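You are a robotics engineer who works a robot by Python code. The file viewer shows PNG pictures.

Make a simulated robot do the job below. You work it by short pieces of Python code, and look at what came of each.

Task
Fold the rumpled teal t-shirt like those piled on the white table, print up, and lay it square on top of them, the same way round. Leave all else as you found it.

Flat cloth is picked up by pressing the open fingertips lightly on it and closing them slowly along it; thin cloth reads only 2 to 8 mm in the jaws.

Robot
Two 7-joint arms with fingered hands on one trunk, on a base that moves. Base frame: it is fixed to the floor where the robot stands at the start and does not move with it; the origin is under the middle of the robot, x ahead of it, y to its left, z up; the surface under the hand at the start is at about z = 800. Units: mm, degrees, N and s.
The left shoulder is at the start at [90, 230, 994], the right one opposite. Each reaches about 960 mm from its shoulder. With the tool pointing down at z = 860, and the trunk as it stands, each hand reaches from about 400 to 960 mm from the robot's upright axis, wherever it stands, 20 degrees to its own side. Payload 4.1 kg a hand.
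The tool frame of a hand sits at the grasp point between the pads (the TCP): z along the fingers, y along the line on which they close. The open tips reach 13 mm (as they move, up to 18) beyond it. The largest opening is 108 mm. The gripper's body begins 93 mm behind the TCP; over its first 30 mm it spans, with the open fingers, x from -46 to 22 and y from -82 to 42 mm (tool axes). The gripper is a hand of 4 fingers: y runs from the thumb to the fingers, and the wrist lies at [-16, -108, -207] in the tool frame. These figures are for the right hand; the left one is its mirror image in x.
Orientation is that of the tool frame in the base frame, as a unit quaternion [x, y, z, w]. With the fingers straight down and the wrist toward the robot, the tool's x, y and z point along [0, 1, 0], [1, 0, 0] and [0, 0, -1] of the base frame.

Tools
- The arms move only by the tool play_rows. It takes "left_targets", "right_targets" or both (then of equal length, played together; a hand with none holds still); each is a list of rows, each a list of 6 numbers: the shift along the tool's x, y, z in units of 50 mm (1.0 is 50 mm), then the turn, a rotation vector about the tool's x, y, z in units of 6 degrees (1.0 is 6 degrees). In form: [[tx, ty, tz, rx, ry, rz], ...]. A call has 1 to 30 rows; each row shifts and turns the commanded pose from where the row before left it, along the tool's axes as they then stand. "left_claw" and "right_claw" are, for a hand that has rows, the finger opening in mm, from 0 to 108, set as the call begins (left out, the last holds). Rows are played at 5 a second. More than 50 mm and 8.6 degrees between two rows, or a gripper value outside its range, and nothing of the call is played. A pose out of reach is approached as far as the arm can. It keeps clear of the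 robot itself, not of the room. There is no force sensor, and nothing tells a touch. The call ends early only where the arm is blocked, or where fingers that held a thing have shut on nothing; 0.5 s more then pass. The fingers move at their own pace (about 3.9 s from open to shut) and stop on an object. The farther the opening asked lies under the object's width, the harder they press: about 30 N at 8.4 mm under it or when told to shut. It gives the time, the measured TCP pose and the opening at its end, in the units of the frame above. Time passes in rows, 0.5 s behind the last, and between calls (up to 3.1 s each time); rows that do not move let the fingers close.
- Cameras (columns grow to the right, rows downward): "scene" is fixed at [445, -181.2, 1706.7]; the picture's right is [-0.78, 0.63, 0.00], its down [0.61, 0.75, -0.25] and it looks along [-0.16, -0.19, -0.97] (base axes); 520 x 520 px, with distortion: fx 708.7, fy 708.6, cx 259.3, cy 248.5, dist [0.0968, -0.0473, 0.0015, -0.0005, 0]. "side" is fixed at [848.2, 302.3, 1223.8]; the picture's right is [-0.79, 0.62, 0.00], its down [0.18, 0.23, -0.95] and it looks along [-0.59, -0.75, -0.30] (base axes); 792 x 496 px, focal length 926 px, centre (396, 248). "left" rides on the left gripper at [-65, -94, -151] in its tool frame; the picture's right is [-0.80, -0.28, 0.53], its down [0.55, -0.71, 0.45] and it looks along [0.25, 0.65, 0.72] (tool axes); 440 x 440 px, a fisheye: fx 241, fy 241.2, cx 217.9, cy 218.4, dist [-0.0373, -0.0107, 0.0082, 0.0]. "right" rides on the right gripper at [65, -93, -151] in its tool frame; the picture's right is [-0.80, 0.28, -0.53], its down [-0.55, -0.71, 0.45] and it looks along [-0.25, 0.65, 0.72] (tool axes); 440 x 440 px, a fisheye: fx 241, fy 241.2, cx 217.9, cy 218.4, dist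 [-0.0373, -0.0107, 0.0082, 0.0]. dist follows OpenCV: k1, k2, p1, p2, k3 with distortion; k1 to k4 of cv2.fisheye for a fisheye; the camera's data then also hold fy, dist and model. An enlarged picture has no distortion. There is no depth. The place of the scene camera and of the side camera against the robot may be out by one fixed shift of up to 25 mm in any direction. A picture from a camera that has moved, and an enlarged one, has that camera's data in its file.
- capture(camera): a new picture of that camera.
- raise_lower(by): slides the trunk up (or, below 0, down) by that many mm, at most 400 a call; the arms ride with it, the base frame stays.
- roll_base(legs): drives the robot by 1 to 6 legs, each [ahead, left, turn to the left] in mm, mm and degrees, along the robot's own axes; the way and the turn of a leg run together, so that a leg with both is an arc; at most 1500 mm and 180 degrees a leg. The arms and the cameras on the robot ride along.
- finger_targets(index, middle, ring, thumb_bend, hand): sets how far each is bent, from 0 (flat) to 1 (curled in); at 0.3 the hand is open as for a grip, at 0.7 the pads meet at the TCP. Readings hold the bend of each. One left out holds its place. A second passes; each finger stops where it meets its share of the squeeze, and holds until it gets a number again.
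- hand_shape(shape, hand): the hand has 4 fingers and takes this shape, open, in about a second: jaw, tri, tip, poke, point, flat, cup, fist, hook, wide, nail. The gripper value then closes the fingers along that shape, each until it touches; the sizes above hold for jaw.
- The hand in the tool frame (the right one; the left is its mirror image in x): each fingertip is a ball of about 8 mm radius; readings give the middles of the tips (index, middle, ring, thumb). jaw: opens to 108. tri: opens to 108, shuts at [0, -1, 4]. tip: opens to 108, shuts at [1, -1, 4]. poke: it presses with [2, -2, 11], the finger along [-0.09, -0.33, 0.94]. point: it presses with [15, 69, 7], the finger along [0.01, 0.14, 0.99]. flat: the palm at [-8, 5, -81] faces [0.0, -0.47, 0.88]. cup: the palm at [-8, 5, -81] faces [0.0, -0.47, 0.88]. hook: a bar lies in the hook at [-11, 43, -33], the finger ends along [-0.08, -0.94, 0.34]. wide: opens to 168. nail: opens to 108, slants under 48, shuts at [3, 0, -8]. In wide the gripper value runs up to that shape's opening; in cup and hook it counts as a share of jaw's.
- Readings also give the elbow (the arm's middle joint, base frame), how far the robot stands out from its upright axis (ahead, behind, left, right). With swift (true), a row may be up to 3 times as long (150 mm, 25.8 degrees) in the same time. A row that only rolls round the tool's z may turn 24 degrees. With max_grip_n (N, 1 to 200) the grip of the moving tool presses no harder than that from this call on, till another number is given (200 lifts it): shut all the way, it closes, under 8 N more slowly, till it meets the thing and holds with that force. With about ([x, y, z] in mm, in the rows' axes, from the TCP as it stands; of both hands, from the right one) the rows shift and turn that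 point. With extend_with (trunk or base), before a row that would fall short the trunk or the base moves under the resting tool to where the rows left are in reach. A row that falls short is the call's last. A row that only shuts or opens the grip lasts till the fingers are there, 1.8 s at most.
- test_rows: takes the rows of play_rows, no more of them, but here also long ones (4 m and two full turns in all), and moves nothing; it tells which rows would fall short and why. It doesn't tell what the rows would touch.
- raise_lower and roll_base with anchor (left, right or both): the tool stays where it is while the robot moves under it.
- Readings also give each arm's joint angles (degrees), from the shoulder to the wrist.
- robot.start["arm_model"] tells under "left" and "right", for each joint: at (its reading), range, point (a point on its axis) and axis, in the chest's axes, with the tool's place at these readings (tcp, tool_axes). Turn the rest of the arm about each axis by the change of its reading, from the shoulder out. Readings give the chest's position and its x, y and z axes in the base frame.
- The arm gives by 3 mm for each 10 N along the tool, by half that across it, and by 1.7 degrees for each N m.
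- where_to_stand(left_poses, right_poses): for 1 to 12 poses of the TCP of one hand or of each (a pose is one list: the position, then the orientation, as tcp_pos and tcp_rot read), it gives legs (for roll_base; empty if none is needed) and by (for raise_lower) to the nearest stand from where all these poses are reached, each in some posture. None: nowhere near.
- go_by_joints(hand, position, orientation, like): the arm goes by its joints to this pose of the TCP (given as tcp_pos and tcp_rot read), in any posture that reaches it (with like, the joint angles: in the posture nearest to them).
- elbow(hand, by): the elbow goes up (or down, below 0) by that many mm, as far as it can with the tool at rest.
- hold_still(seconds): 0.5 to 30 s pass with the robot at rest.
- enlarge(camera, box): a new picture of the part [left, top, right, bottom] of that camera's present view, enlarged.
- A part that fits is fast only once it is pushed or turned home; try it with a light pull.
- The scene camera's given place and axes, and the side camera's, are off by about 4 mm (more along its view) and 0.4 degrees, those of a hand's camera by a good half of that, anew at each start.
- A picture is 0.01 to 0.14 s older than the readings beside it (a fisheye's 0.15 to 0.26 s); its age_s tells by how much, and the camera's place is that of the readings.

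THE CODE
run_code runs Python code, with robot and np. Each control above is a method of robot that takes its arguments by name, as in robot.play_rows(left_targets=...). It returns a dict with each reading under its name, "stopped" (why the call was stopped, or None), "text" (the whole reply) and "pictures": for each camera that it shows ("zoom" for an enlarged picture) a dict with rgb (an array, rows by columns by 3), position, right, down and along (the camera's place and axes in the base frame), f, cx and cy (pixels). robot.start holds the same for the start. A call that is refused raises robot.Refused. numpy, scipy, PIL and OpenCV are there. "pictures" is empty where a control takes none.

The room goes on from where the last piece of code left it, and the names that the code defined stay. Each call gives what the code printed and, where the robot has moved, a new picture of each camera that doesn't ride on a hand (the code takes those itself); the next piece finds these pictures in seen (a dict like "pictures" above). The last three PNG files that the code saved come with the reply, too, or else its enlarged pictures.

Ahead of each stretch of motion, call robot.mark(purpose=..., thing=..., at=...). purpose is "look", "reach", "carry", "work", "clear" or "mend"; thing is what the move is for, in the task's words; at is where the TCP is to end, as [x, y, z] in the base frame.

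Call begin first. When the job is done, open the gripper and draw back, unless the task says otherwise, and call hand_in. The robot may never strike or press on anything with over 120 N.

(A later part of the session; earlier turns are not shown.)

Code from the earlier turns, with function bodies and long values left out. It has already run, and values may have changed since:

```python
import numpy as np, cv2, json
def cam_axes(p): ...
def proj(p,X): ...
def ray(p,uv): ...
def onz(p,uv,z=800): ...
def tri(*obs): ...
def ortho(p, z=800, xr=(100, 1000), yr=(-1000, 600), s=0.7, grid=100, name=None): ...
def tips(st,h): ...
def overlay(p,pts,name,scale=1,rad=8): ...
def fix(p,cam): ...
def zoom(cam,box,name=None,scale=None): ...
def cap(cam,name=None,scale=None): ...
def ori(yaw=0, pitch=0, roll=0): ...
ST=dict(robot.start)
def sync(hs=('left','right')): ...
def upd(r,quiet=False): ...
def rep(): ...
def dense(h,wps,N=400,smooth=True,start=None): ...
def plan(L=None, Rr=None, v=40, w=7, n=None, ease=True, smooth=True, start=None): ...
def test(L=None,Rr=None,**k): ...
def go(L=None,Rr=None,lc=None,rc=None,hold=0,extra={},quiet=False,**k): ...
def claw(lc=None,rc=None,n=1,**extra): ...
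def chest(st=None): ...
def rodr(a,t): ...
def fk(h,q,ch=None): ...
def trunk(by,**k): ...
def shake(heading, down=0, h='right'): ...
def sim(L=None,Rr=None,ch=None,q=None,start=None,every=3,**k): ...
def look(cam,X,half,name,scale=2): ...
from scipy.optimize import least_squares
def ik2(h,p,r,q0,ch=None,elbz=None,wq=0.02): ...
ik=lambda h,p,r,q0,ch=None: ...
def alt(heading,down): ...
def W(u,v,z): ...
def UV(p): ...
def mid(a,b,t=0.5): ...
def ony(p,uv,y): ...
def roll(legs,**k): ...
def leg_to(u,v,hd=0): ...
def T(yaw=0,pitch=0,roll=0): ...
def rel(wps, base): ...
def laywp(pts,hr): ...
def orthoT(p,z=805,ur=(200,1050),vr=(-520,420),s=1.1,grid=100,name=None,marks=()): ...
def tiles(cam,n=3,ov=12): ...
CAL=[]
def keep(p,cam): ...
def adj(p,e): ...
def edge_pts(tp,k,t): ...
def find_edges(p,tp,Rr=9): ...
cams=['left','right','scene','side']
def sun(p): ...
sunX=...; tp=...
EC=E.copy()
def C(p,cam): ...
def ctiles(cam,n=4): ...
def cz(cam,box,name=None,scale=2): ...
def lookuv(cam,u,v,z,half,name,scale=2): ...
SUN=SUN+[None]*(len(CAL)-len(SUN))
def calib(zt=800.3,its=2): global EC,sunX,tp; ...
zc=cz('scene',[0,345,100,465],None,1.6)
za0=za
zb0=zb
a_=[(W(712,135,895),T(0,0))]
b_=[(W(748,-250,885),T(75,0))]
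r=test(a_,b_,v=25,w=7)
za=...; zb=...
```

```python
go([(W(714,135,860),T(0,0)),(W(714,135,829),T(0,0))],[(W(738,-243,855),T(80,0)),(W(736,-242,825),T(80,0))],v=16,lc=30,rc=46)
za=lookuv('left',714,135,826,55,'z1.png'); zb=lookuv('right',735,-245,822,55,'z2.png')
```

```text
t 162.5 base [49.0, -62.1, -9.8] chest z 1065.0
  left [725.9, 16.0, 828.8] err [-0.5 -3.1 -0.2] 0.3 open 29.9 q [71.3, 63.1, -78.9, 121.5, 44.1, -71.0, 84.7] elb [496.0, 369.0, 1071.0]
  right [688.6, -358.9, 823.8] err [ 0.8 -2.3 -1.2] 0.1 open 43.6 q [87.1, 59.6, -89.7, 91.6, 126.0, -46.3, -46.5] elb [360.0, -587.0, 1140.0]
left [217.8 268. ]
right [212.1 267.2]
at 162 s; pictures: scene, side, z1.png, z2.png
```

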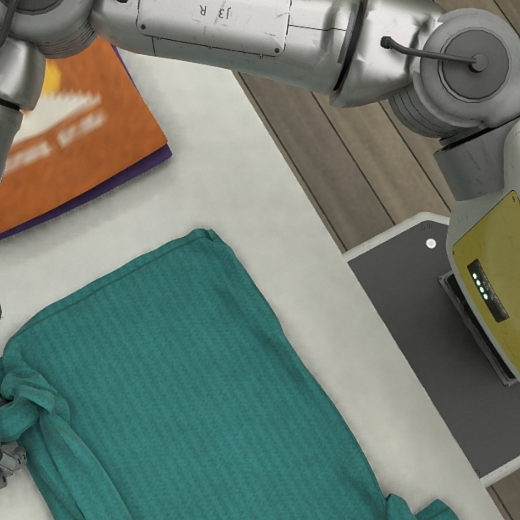

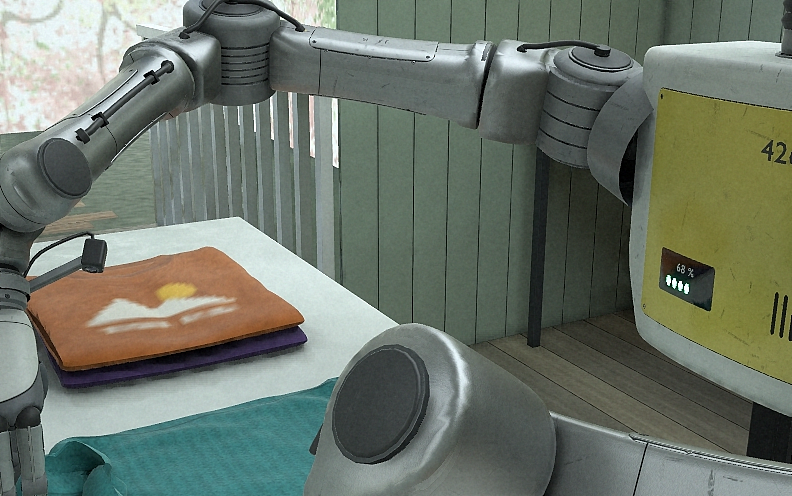

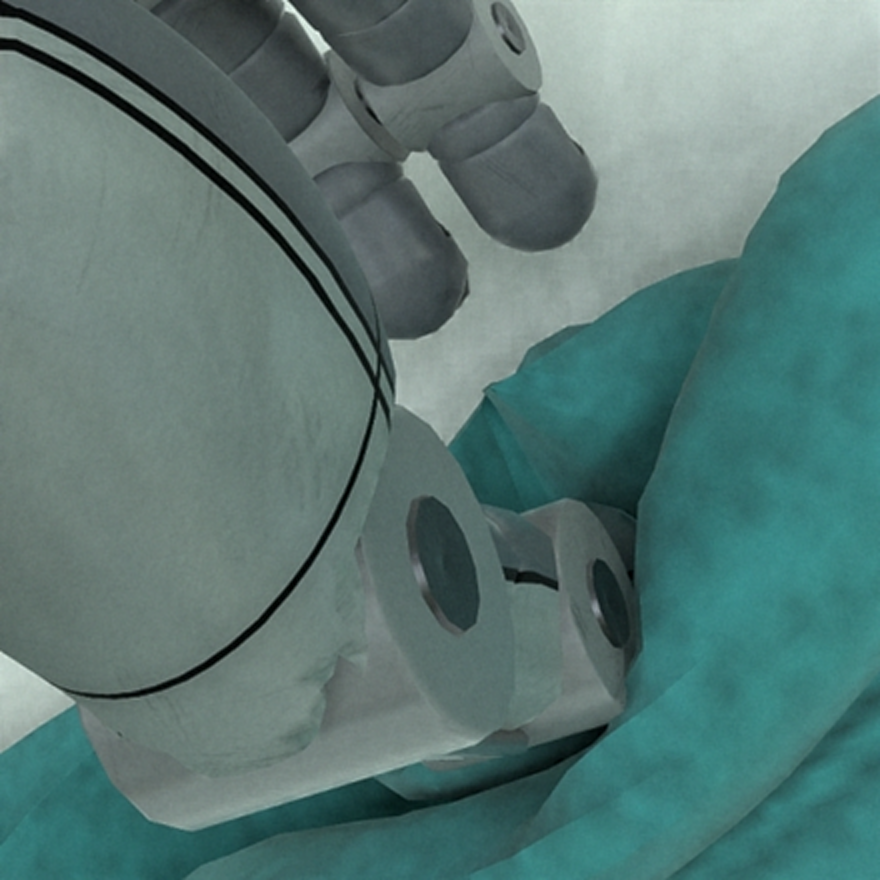

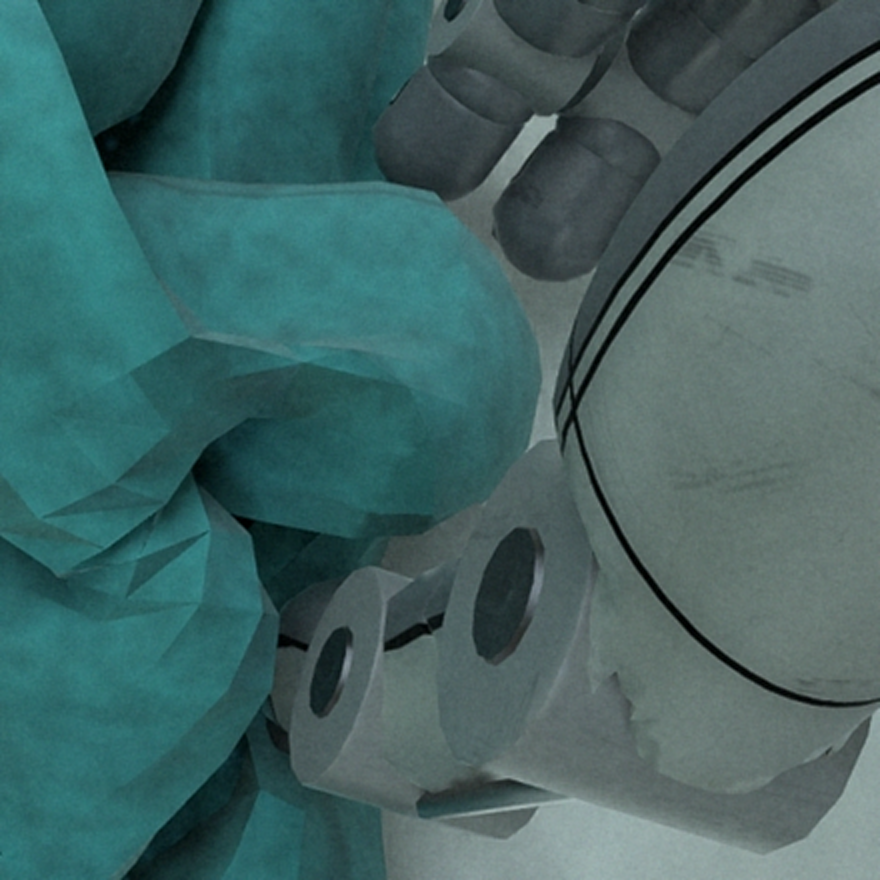

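```python
go([(W(704,135,827),None)],[(W(735,-242,825),None)],n=5,ease=False,lc=0,rc=0,hold=4)
for h in('left','right'): print(h,ST[h+'_fingertips'])
robot.mark(purpose='mend',thing='far side of the teal t-shirt, drawn out straight',at=[float(x) for x in W(760,140,960)])
go([(W(725,137,880),T(0,3)),(W(760,140,935),T(0,5))],[(W(745,-270,870),T(55,0)),(W(760,-325,885),T(15,5))],v=18,w=7)
for h in('left','right'): print(h,ST[h+'_fingertips'])
pl=cap('left','left.png',2); pr=cap('right','right.png',2)
```

```text
t 164.7 base [49.0, -62.1, -9.8] chest z 1065.0
  left [716.8, 17.7, 826.8] err [ 0.3 -3.  -0.2] 0.3 open 0.0 q [70.6, 63.6, -78.9, 123.3, 43.2, -71.6, 85.7] elb [494.0, 373.0, 1070.0]
  right [687.6, -358.7, 823.9] err [ 0.7 -2.3 -1.1] 0.1 open 0.0 q [87.1, 59.7, -89.8, 91.8, 125.9, -46.2, -46.4] elb [360.0, -587.0, 1140.0]
left [[-11.7, 3.6, 4.8], [8.5, 1.8, 5.1], [26.9, 0.0, -0.1], [-1.5, -7.6, 3.7]]
right [[8.9, 3.1, 5.6], [-12.7, 1.7, 4.9], [-26.5, -0.5, 0.8], [0.0, -11.0, 3.9]]
t 168.6 base [49.0, -62.1, -9.8] chest z 1063.9
  left [772.2, 13.7, 934.9] err [-0.4 -3.  -0.1] 0.2 open 0.0 q [80.3, 64.5, -74.4, 116.7, 52.6, -72.1, 77.9] elb [500.0, 360.0, 1121.0]
  right [698.7, -443.8, 883.4] err [ 0.4 -1.5 -1.6] 0.2 open 0.0 q [99.7, 73.0, -113.8, 112.7, 52.2, -32.2, 71.1] elb [287.0, -623.0, 1204.0]
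left [[-10.2, 5.8, 5.5], [8.5, 1.8, 5.1], [26.9, 0.0, -0.1], [-1.5, -6.3, 4.9]]
right [[10.0, 3.8, 5.3], [-8.8, 0.5, 4.1], [-26.5, -0.5, 0.8], [1.3, -8.9, 4.3]]
at 169 s; pictures: scene, side, left.png, right.png
```

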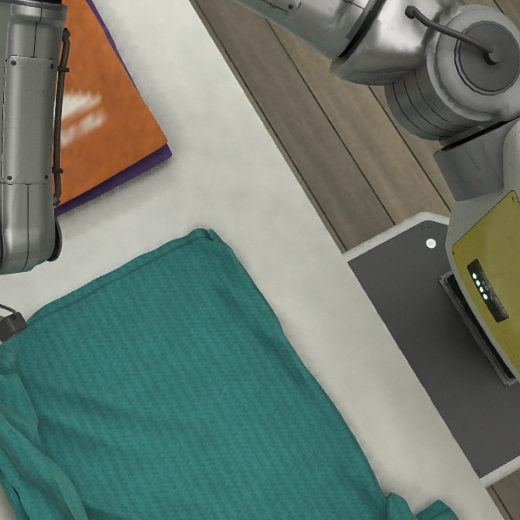

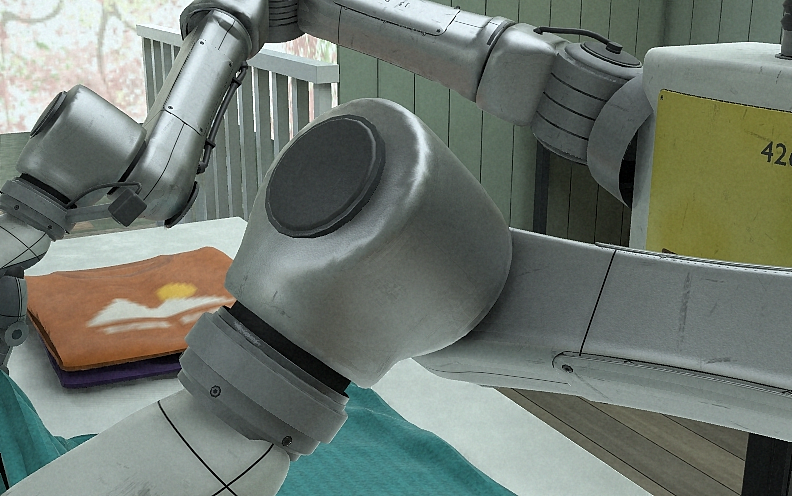

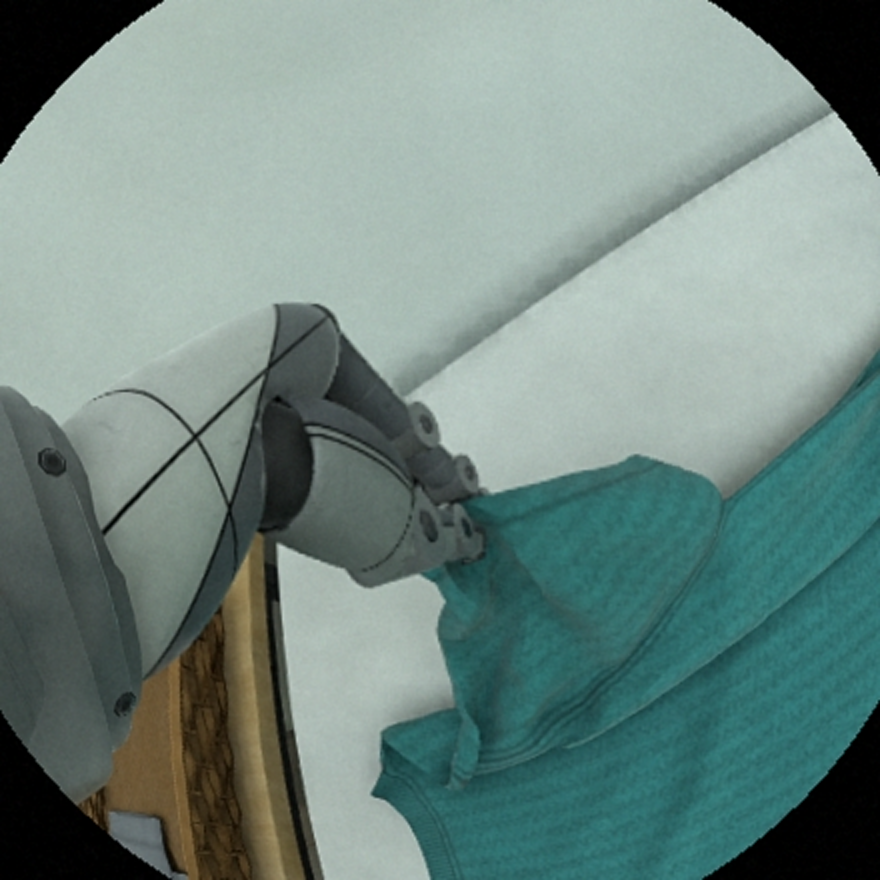

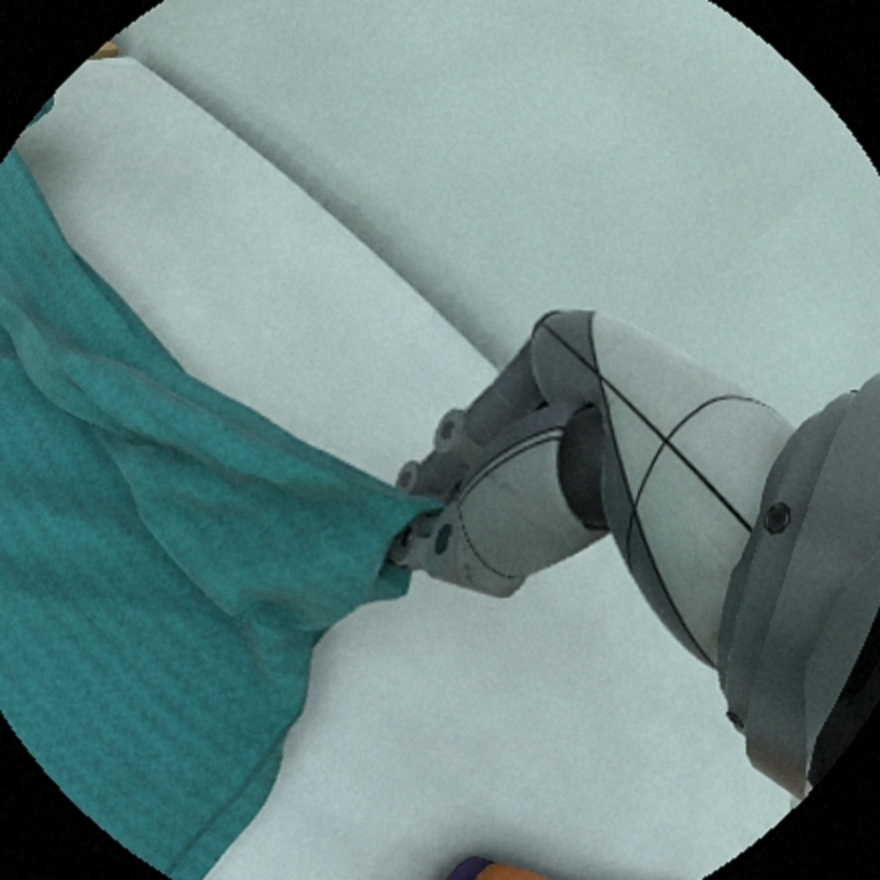

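```python
a_=[(W(750,142,990),T(0,8)),(W(725,145,1025),T(0,10))]; b_=[(W(752,-342,910),T(5,8)),(W(725,-352,930),T(0,10))]
go(a_,b_,v=18,w=5)
pl=cap('left','left.png',2); pr=cap('right','right.png',2)
```

```text
t 170.8 base [49.0, -62.1, -9.8] chest z 1063.4
  left [739.1, 24.4, 1024.9] err [ 0.2 -2.8 -0.1] 0.4 open 0.0 q [86.7, 70.6, -70.1, 124.2, 57.9, -76.8, 78.7] elb [476.0, 381.0, 1165.0]
  right [659.8, -464.8, 927.9] err [ 0.4 -1.4 -2.1] 0.2 open 0.0 q [99.8, 80.8, -109.4, 123.7, 42.5, -48.0, 88.5] elb [240.9, -645.0, 1208.0]
at 172 s; pictures: scene, side, left.png, right.png
```

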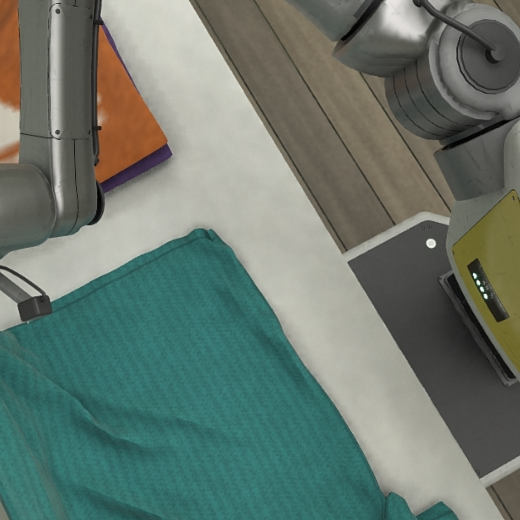

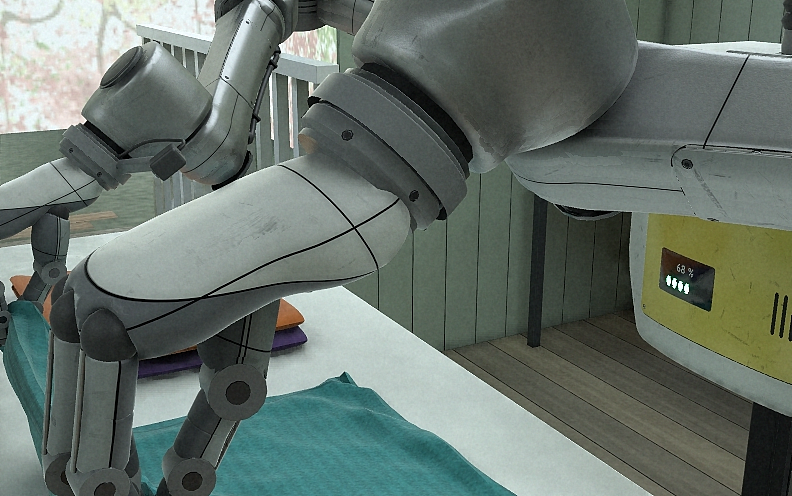

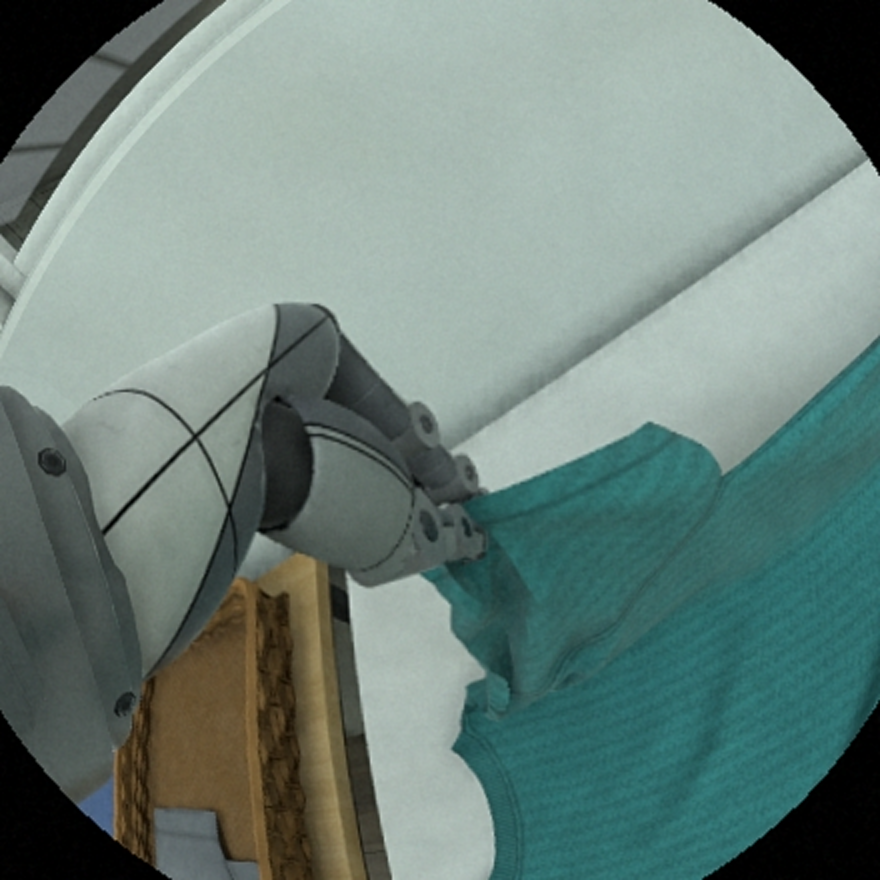

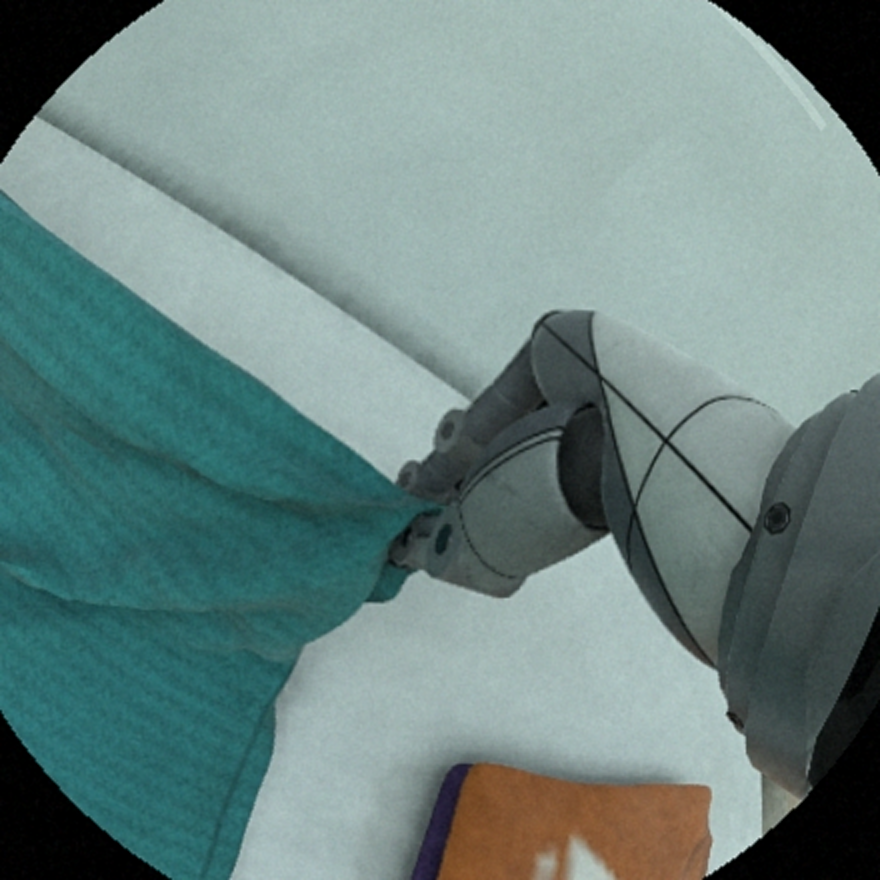

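```python
TS=[C(p,'scene') for p in tiles('scene',2)]; TL=ctiles('left'); TR=ctiles('right')
orthoT(TS,z=808,ur=(250,850),vr=(-520,200),s=1.3,grid=50,name='o1.png'); orthoT(TL,z=808,ur=(450,900),vr=(-300,380),s=1.4,grid=50,name='o2.png'); 
zb=lookuv('right',705,-340,880,70,'z2.png')
```

```text
right [166.1 299.4]
at 172 s; pictures: o1.png, o2.png, z2.png
```

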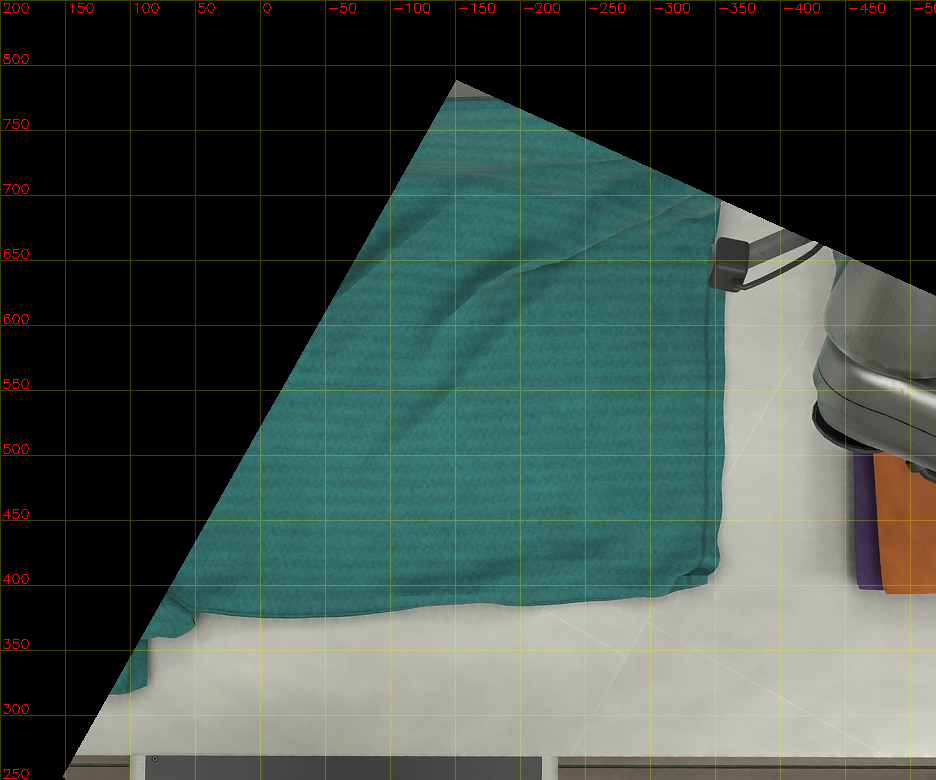

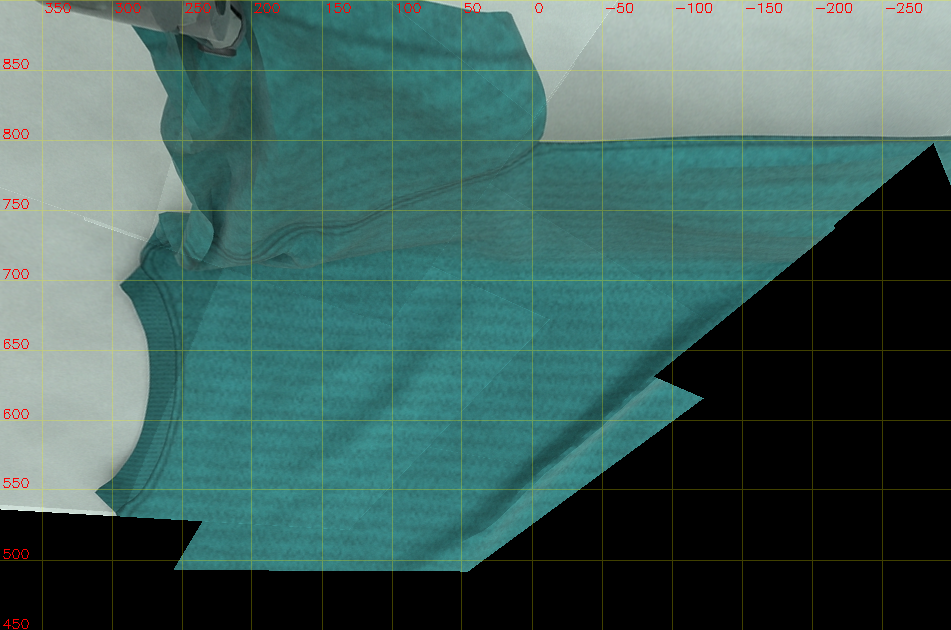

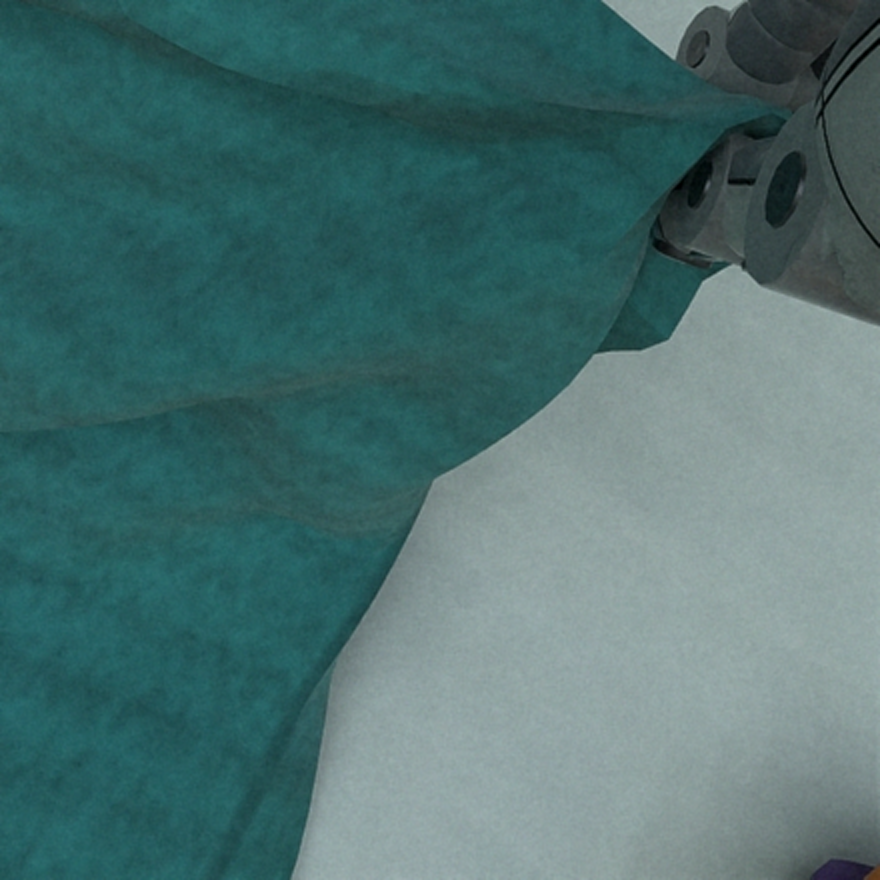

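```python
robot.mark(purpose='work',thing='far side of the teal t-shirt, folded in',at=[float(x) for x in W(579,160,832)])
roll([leg_to(-50,-50,0)],anchor='both')
a_=[(W(742,165,996),T(0,10)),(W(665,168,975),T(3,16)),(W(598,165,915),T(6,22)),(W(576,160,834),T(8,25))]
b_=[(W(742,-330,900),T(0,10)),(W(703,-328,889),T(0,18)),(W(668,-330,860),T(0,25)),(W(655,-332,826),T(0,28))]
sim(a_,b_,v=20,w=4,every=5); r=test(a_,b_,v=20,w=4)
if 'every row' in r['text']:
    go(a_,b_,v=20,w=4)
    TS=[C(p,'scene') for p in tiles('scene',2)]; orthoT(TS,z=812,ur=(250,850),vr=(-520,200),s=1.3,grid=50,name='o1.png')
    pl=cap('left','left.png',2); pr=cap('right','right.png',2)
```

```text
t 174.9 base [-54.0, -44.6, -9.2] chest z 1064.8
  left [741.3, 24.4, 1024.3] err [ 2.4 -2.8 -0.7] 0.3 open 0.0 q [87.7, 59.5, -72.0, 101.6, 57.1, -70.0, 68.2] elb [410.0, 346.0, 1153.0]
  right [662.8, -465.2, 928.2] err [ 3.4 -1.8 -1.8] 0.1 open 0.0 q [99.9, 69.5, -110.4, 102.4, 52.2, -39.8, 79.9] elb [210.0, -587.0, 1206.0]
left 4 [729.4  53.4 985.2] q [ 82.  63. -73. 108.  49. -68.  74.] e 0.0 elb [ 399.  378. 1126.] wr [ 581.   90. 1163.]
left 9 [637.1  65.7 942.2] q [ 73.  69. -74. 129.  30. -77.  92.] e 0.0 elb [ 370.  422. 1096.] wr [ 467.   95. 1101.]
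left 14 [597.2  66.7 859.5] q [ 62.  65. -81. 134.   9. -84. 102.] e 0.0 elb [ 366.  423. 1032.] wr [ 414.   89. 1004.]
left 16 [594.2  65.9 834. ] q [ 59.  64. -82. 132.   4. -85. 103.] e 0.0 elb [ 365.  419. 1013.] wr [409.  86. 976.]
right 4 [ 664.9 -439.1  893.9] q [  93.   68. -107.  104.   37.  -41.   91.] e 0.0 elb [ 224. -588. 1172.] wr [ 509. -430. 1069.]
right 9 [ 617.6 -433.3  872.8] q [  83.   73. -103.  114.   14.  -48.  105.] e 0.0 elb [ 188. -619. 1137.] wr [ 439. -421. 1023.]
right 14 [ 595.5 -432.5  836.3] q [  74.   73. -102.  116.   -2.  -52.  113.] e 0.0 elb [ 176. -629. 1103.] wr [ 405. -418.  971.]
right 16 [ 593.5 -432.5  826. ] q [  73.   73. -101.  115.   -5.  -52.  115.] e 0.0 elb [ 176. -630. 1094.] wr [ 401. -418.  958.]
17 rows: every row is in reach
left fingertips at the last pose, as now bent (base frame): [[604.0, 54.0, 830.0], [602.0, 73.0, 829.0], [598.0, 91.0, 832.0], [594.0, 63.0, 826.0]]
right fingertips at the last pose, as now bent (base frame): [[604.0, -424.0, 821.0], [599.0, -443.0, 821.0], [594.0, -460.0, 823.0], [592.0, -431.0, 816.0]]
t 179.7 base [-53.9, -44.6, -9.2] chest z 1061.1
  left [597.1, 63.6, 832.7] err [ 2.9 -2.3 -1.3] 0.4 open 0.0 q [59.9, 63.8, -82.7, 132.0, 3.8, -84.3, 103.8] elb [364.0, 418.0, 1014.0]
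  right [597.0, -434.1, 824.8] err [ 3.5 -1.6 -1.2] 0.3 open 0.0 q [73.5, 72.9, -101.7, 115.3, -3.6, -52.4, 114.2] elb [176.0, -630.0, 1093.0]
at 180 s; pictures: scene, side, o1.png, left.png, right.png
```

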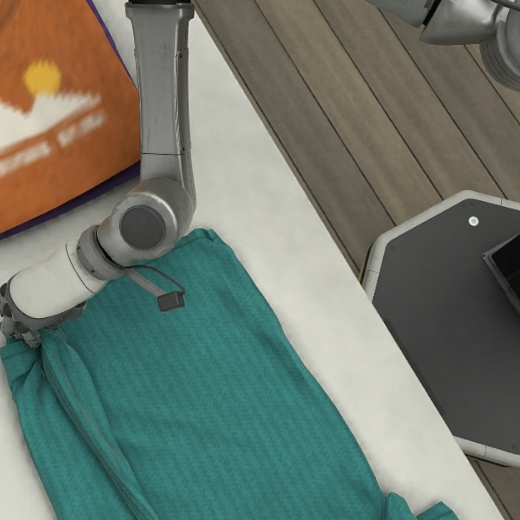

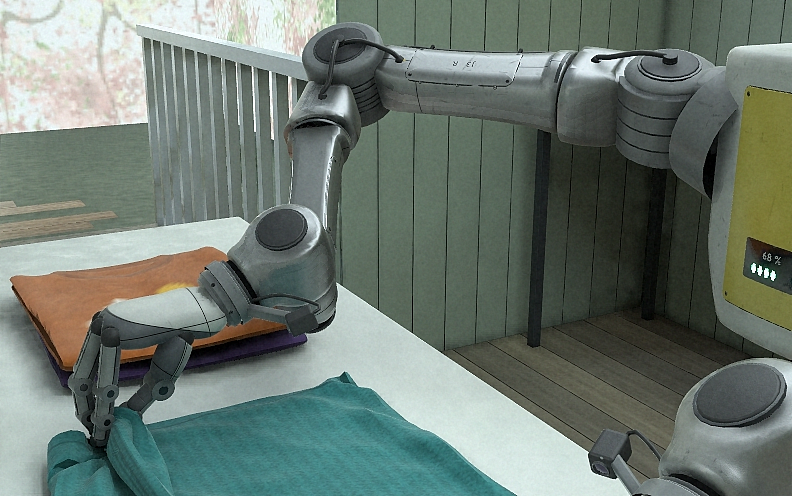

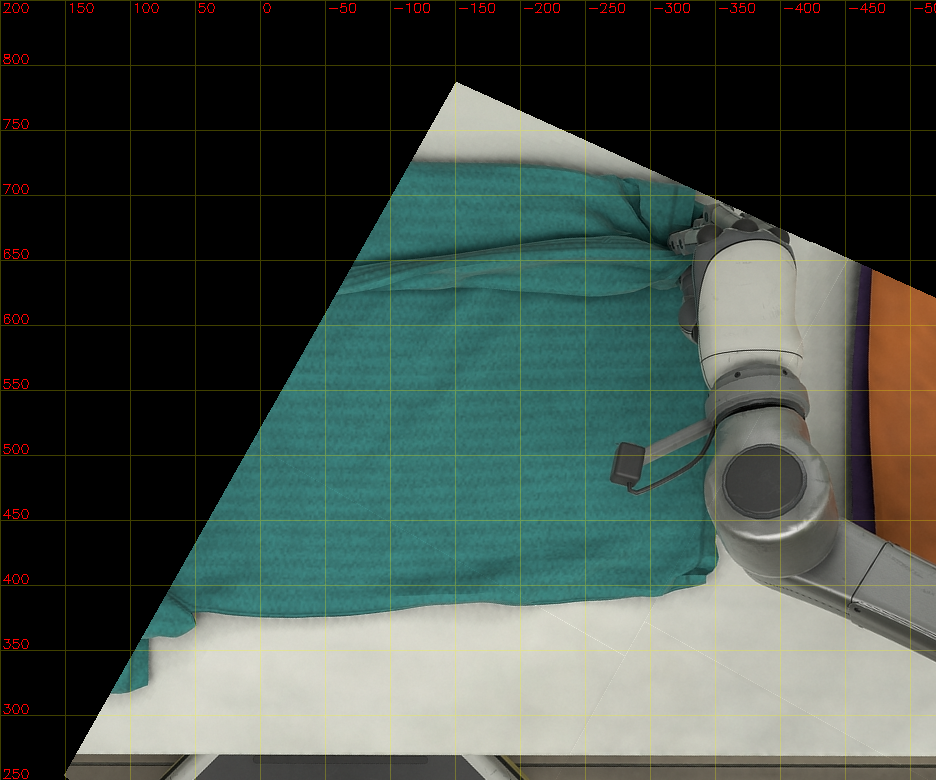

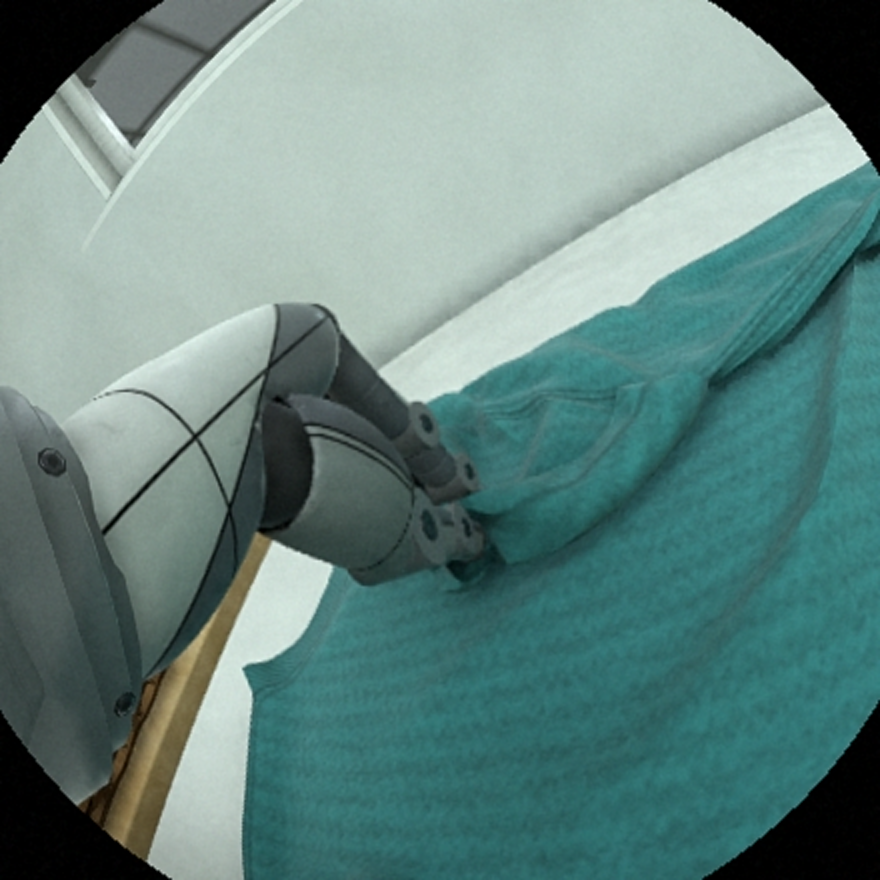

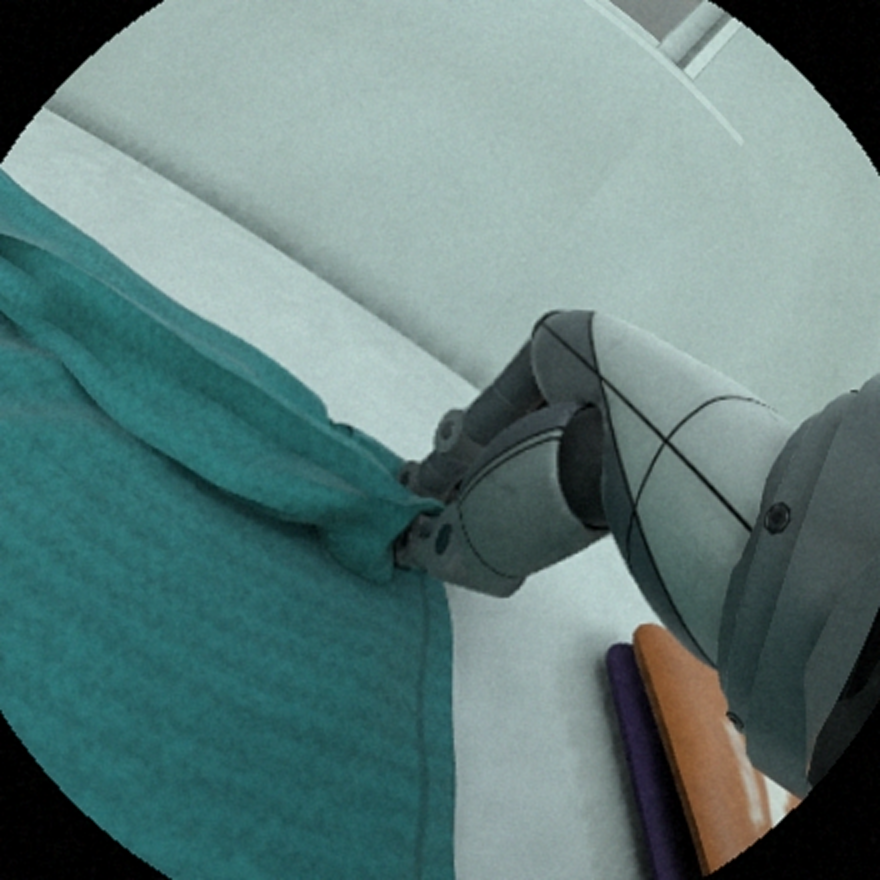

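```python
robot.mark(purpose='mend',thing='far side of the teal t-shirt, drawn out flat',at=[float(x) for x in W(945,155,828)])
go([(W(610,163,925),T(4,20)),(W(720,168,1005),T(0,12))],[(W(668,-330,875),T(0,20)),(W(720,-330,915),T(0,10))],v=26,w=5,quiet=True)
roll([leg_to(70,-50,0)],anchor='both')
a_=[(W(835,168,950),T(0,8)),(W(915,162,858),T(0,8)),(W(948,158,826),T(0,10))]
b_=[(W(785,-330,878),T(0,4)),(W(828,-332,835),T(0,0)),(W(852,-334,820),T(0,0))]
r=test(a_,b_,v=22,w=4)
if 'every row' in r['text']:
    go(a_,b_,v=22,w=4)
    TS=[C(p,'scene') for p in tiles('scene',2)]; orthoT(TS,z=808,ur=(250,850),vr=(-520,200),s=1.3,grid=50,name='o1.png')
    pl=cap('left','left.png',2); pr=cap('right','right.png',2)
```

```text
t 186.5 base [57.1, -63.4, -9.2] chest z 1064.3
  left [738.9, 50.7, 1004.2] err [ 1.3 -0.  -0.8] 0.3 open 0.0 q [82.5, 73.5, -70.7, 128.6, 51.3, -74.5, 81.4] elb [468.0, 410.0, 1152.0]
  right [660.2, -441.5, 913.2] err [ 2.2 -0.6 -1.8] 0.3 open 0.0 q [97.9, 80.6, -109.6, 126.9, 38.0, -50.8, 93.1] elb [259.0, -640.0, 1201.0]
15 rows: every row is in reach
left fingertips at the last pose, as now bent (base frame): [[967.0, -7.0, 822.0], [967.0, 13.0, 822.0], [967.0, 31.0, 826.0], [959.0, 4.0, 821.0]]
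right fingertips at the last pose, as now bent (base frame): [[795.0, -457.0, 814.0], [790.0, -475.0, 815.0], [786.0, -493.0, 818.0], [782.0, -464.0, 815.0]]
t 190.1 base [57.1, -63.4, -9.2] chest z 1064.4
  left [962.8, 5.0, 826.0] err [1.7 0.6 0. ] 0.2 open 0.0 q [75.3, 43.4, -79.0, 72.4, 46.0, -48.7, 64.3] elb [555.0, 261.0, 1041.0]
  right [790.1, -466.8, 818.6] err [ 2.5 -0.9 -1.4] 0.4 open 0.0 q [93.6, 59.4, -112.8, 92.4, 60.4, -36.5, 75.2] elb [377.0, -572.0, 1163.0]
at 190 s; pictures: scene, side, o1.png, left.png, right.png
```

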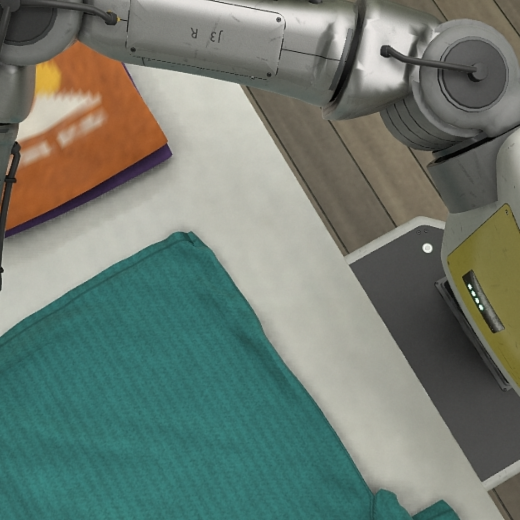

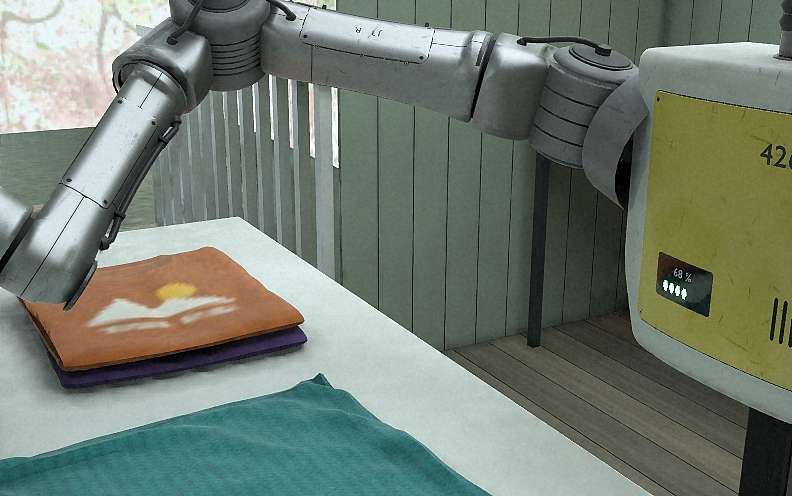

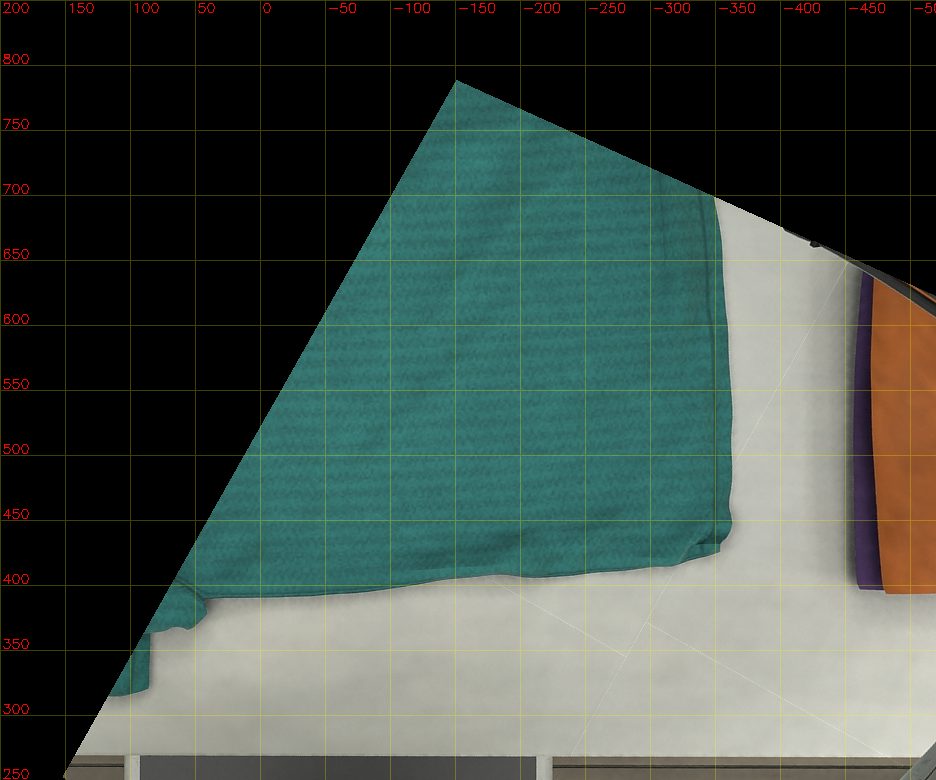

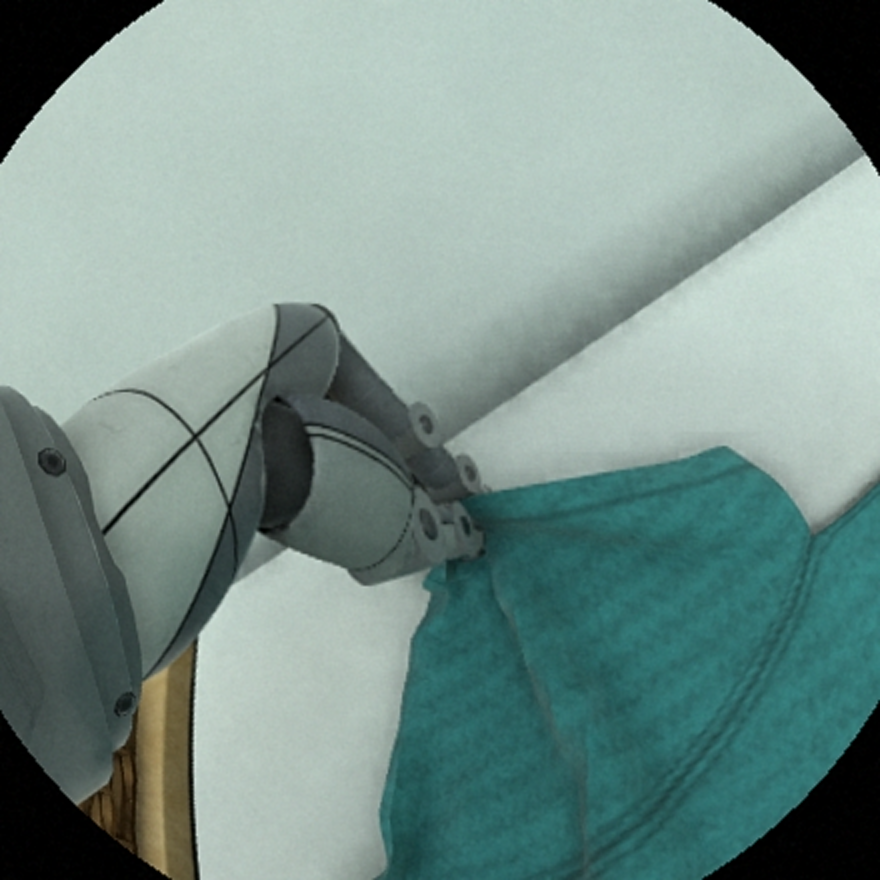

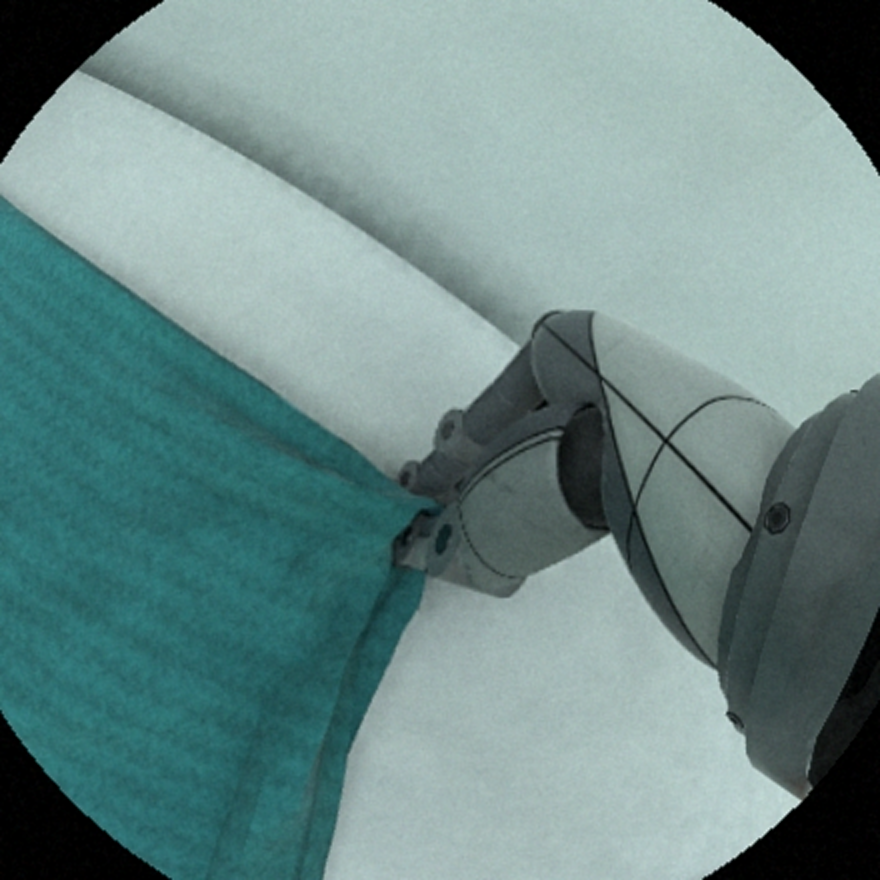

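```python
TL=ctiles('left'); TR=ctiles('right')
orthoT(TL,z=808,ur=(620,1000),vr=(-200,350),s=1.8,grid=50,name='o1.png'); orthoT(TR,z=808,ur=(620,1000),vr=(-450,100),s=1.8,grid=50,name='o2.png')
print(UV(ST['left_tcp_pos']),UV(ST['right_tcp_pos']))
```

```text
[949.6 158.9 826. ] [ 854.6 -334.5  818.6]
at 190 s; pictures: o1.png, o2.png
```

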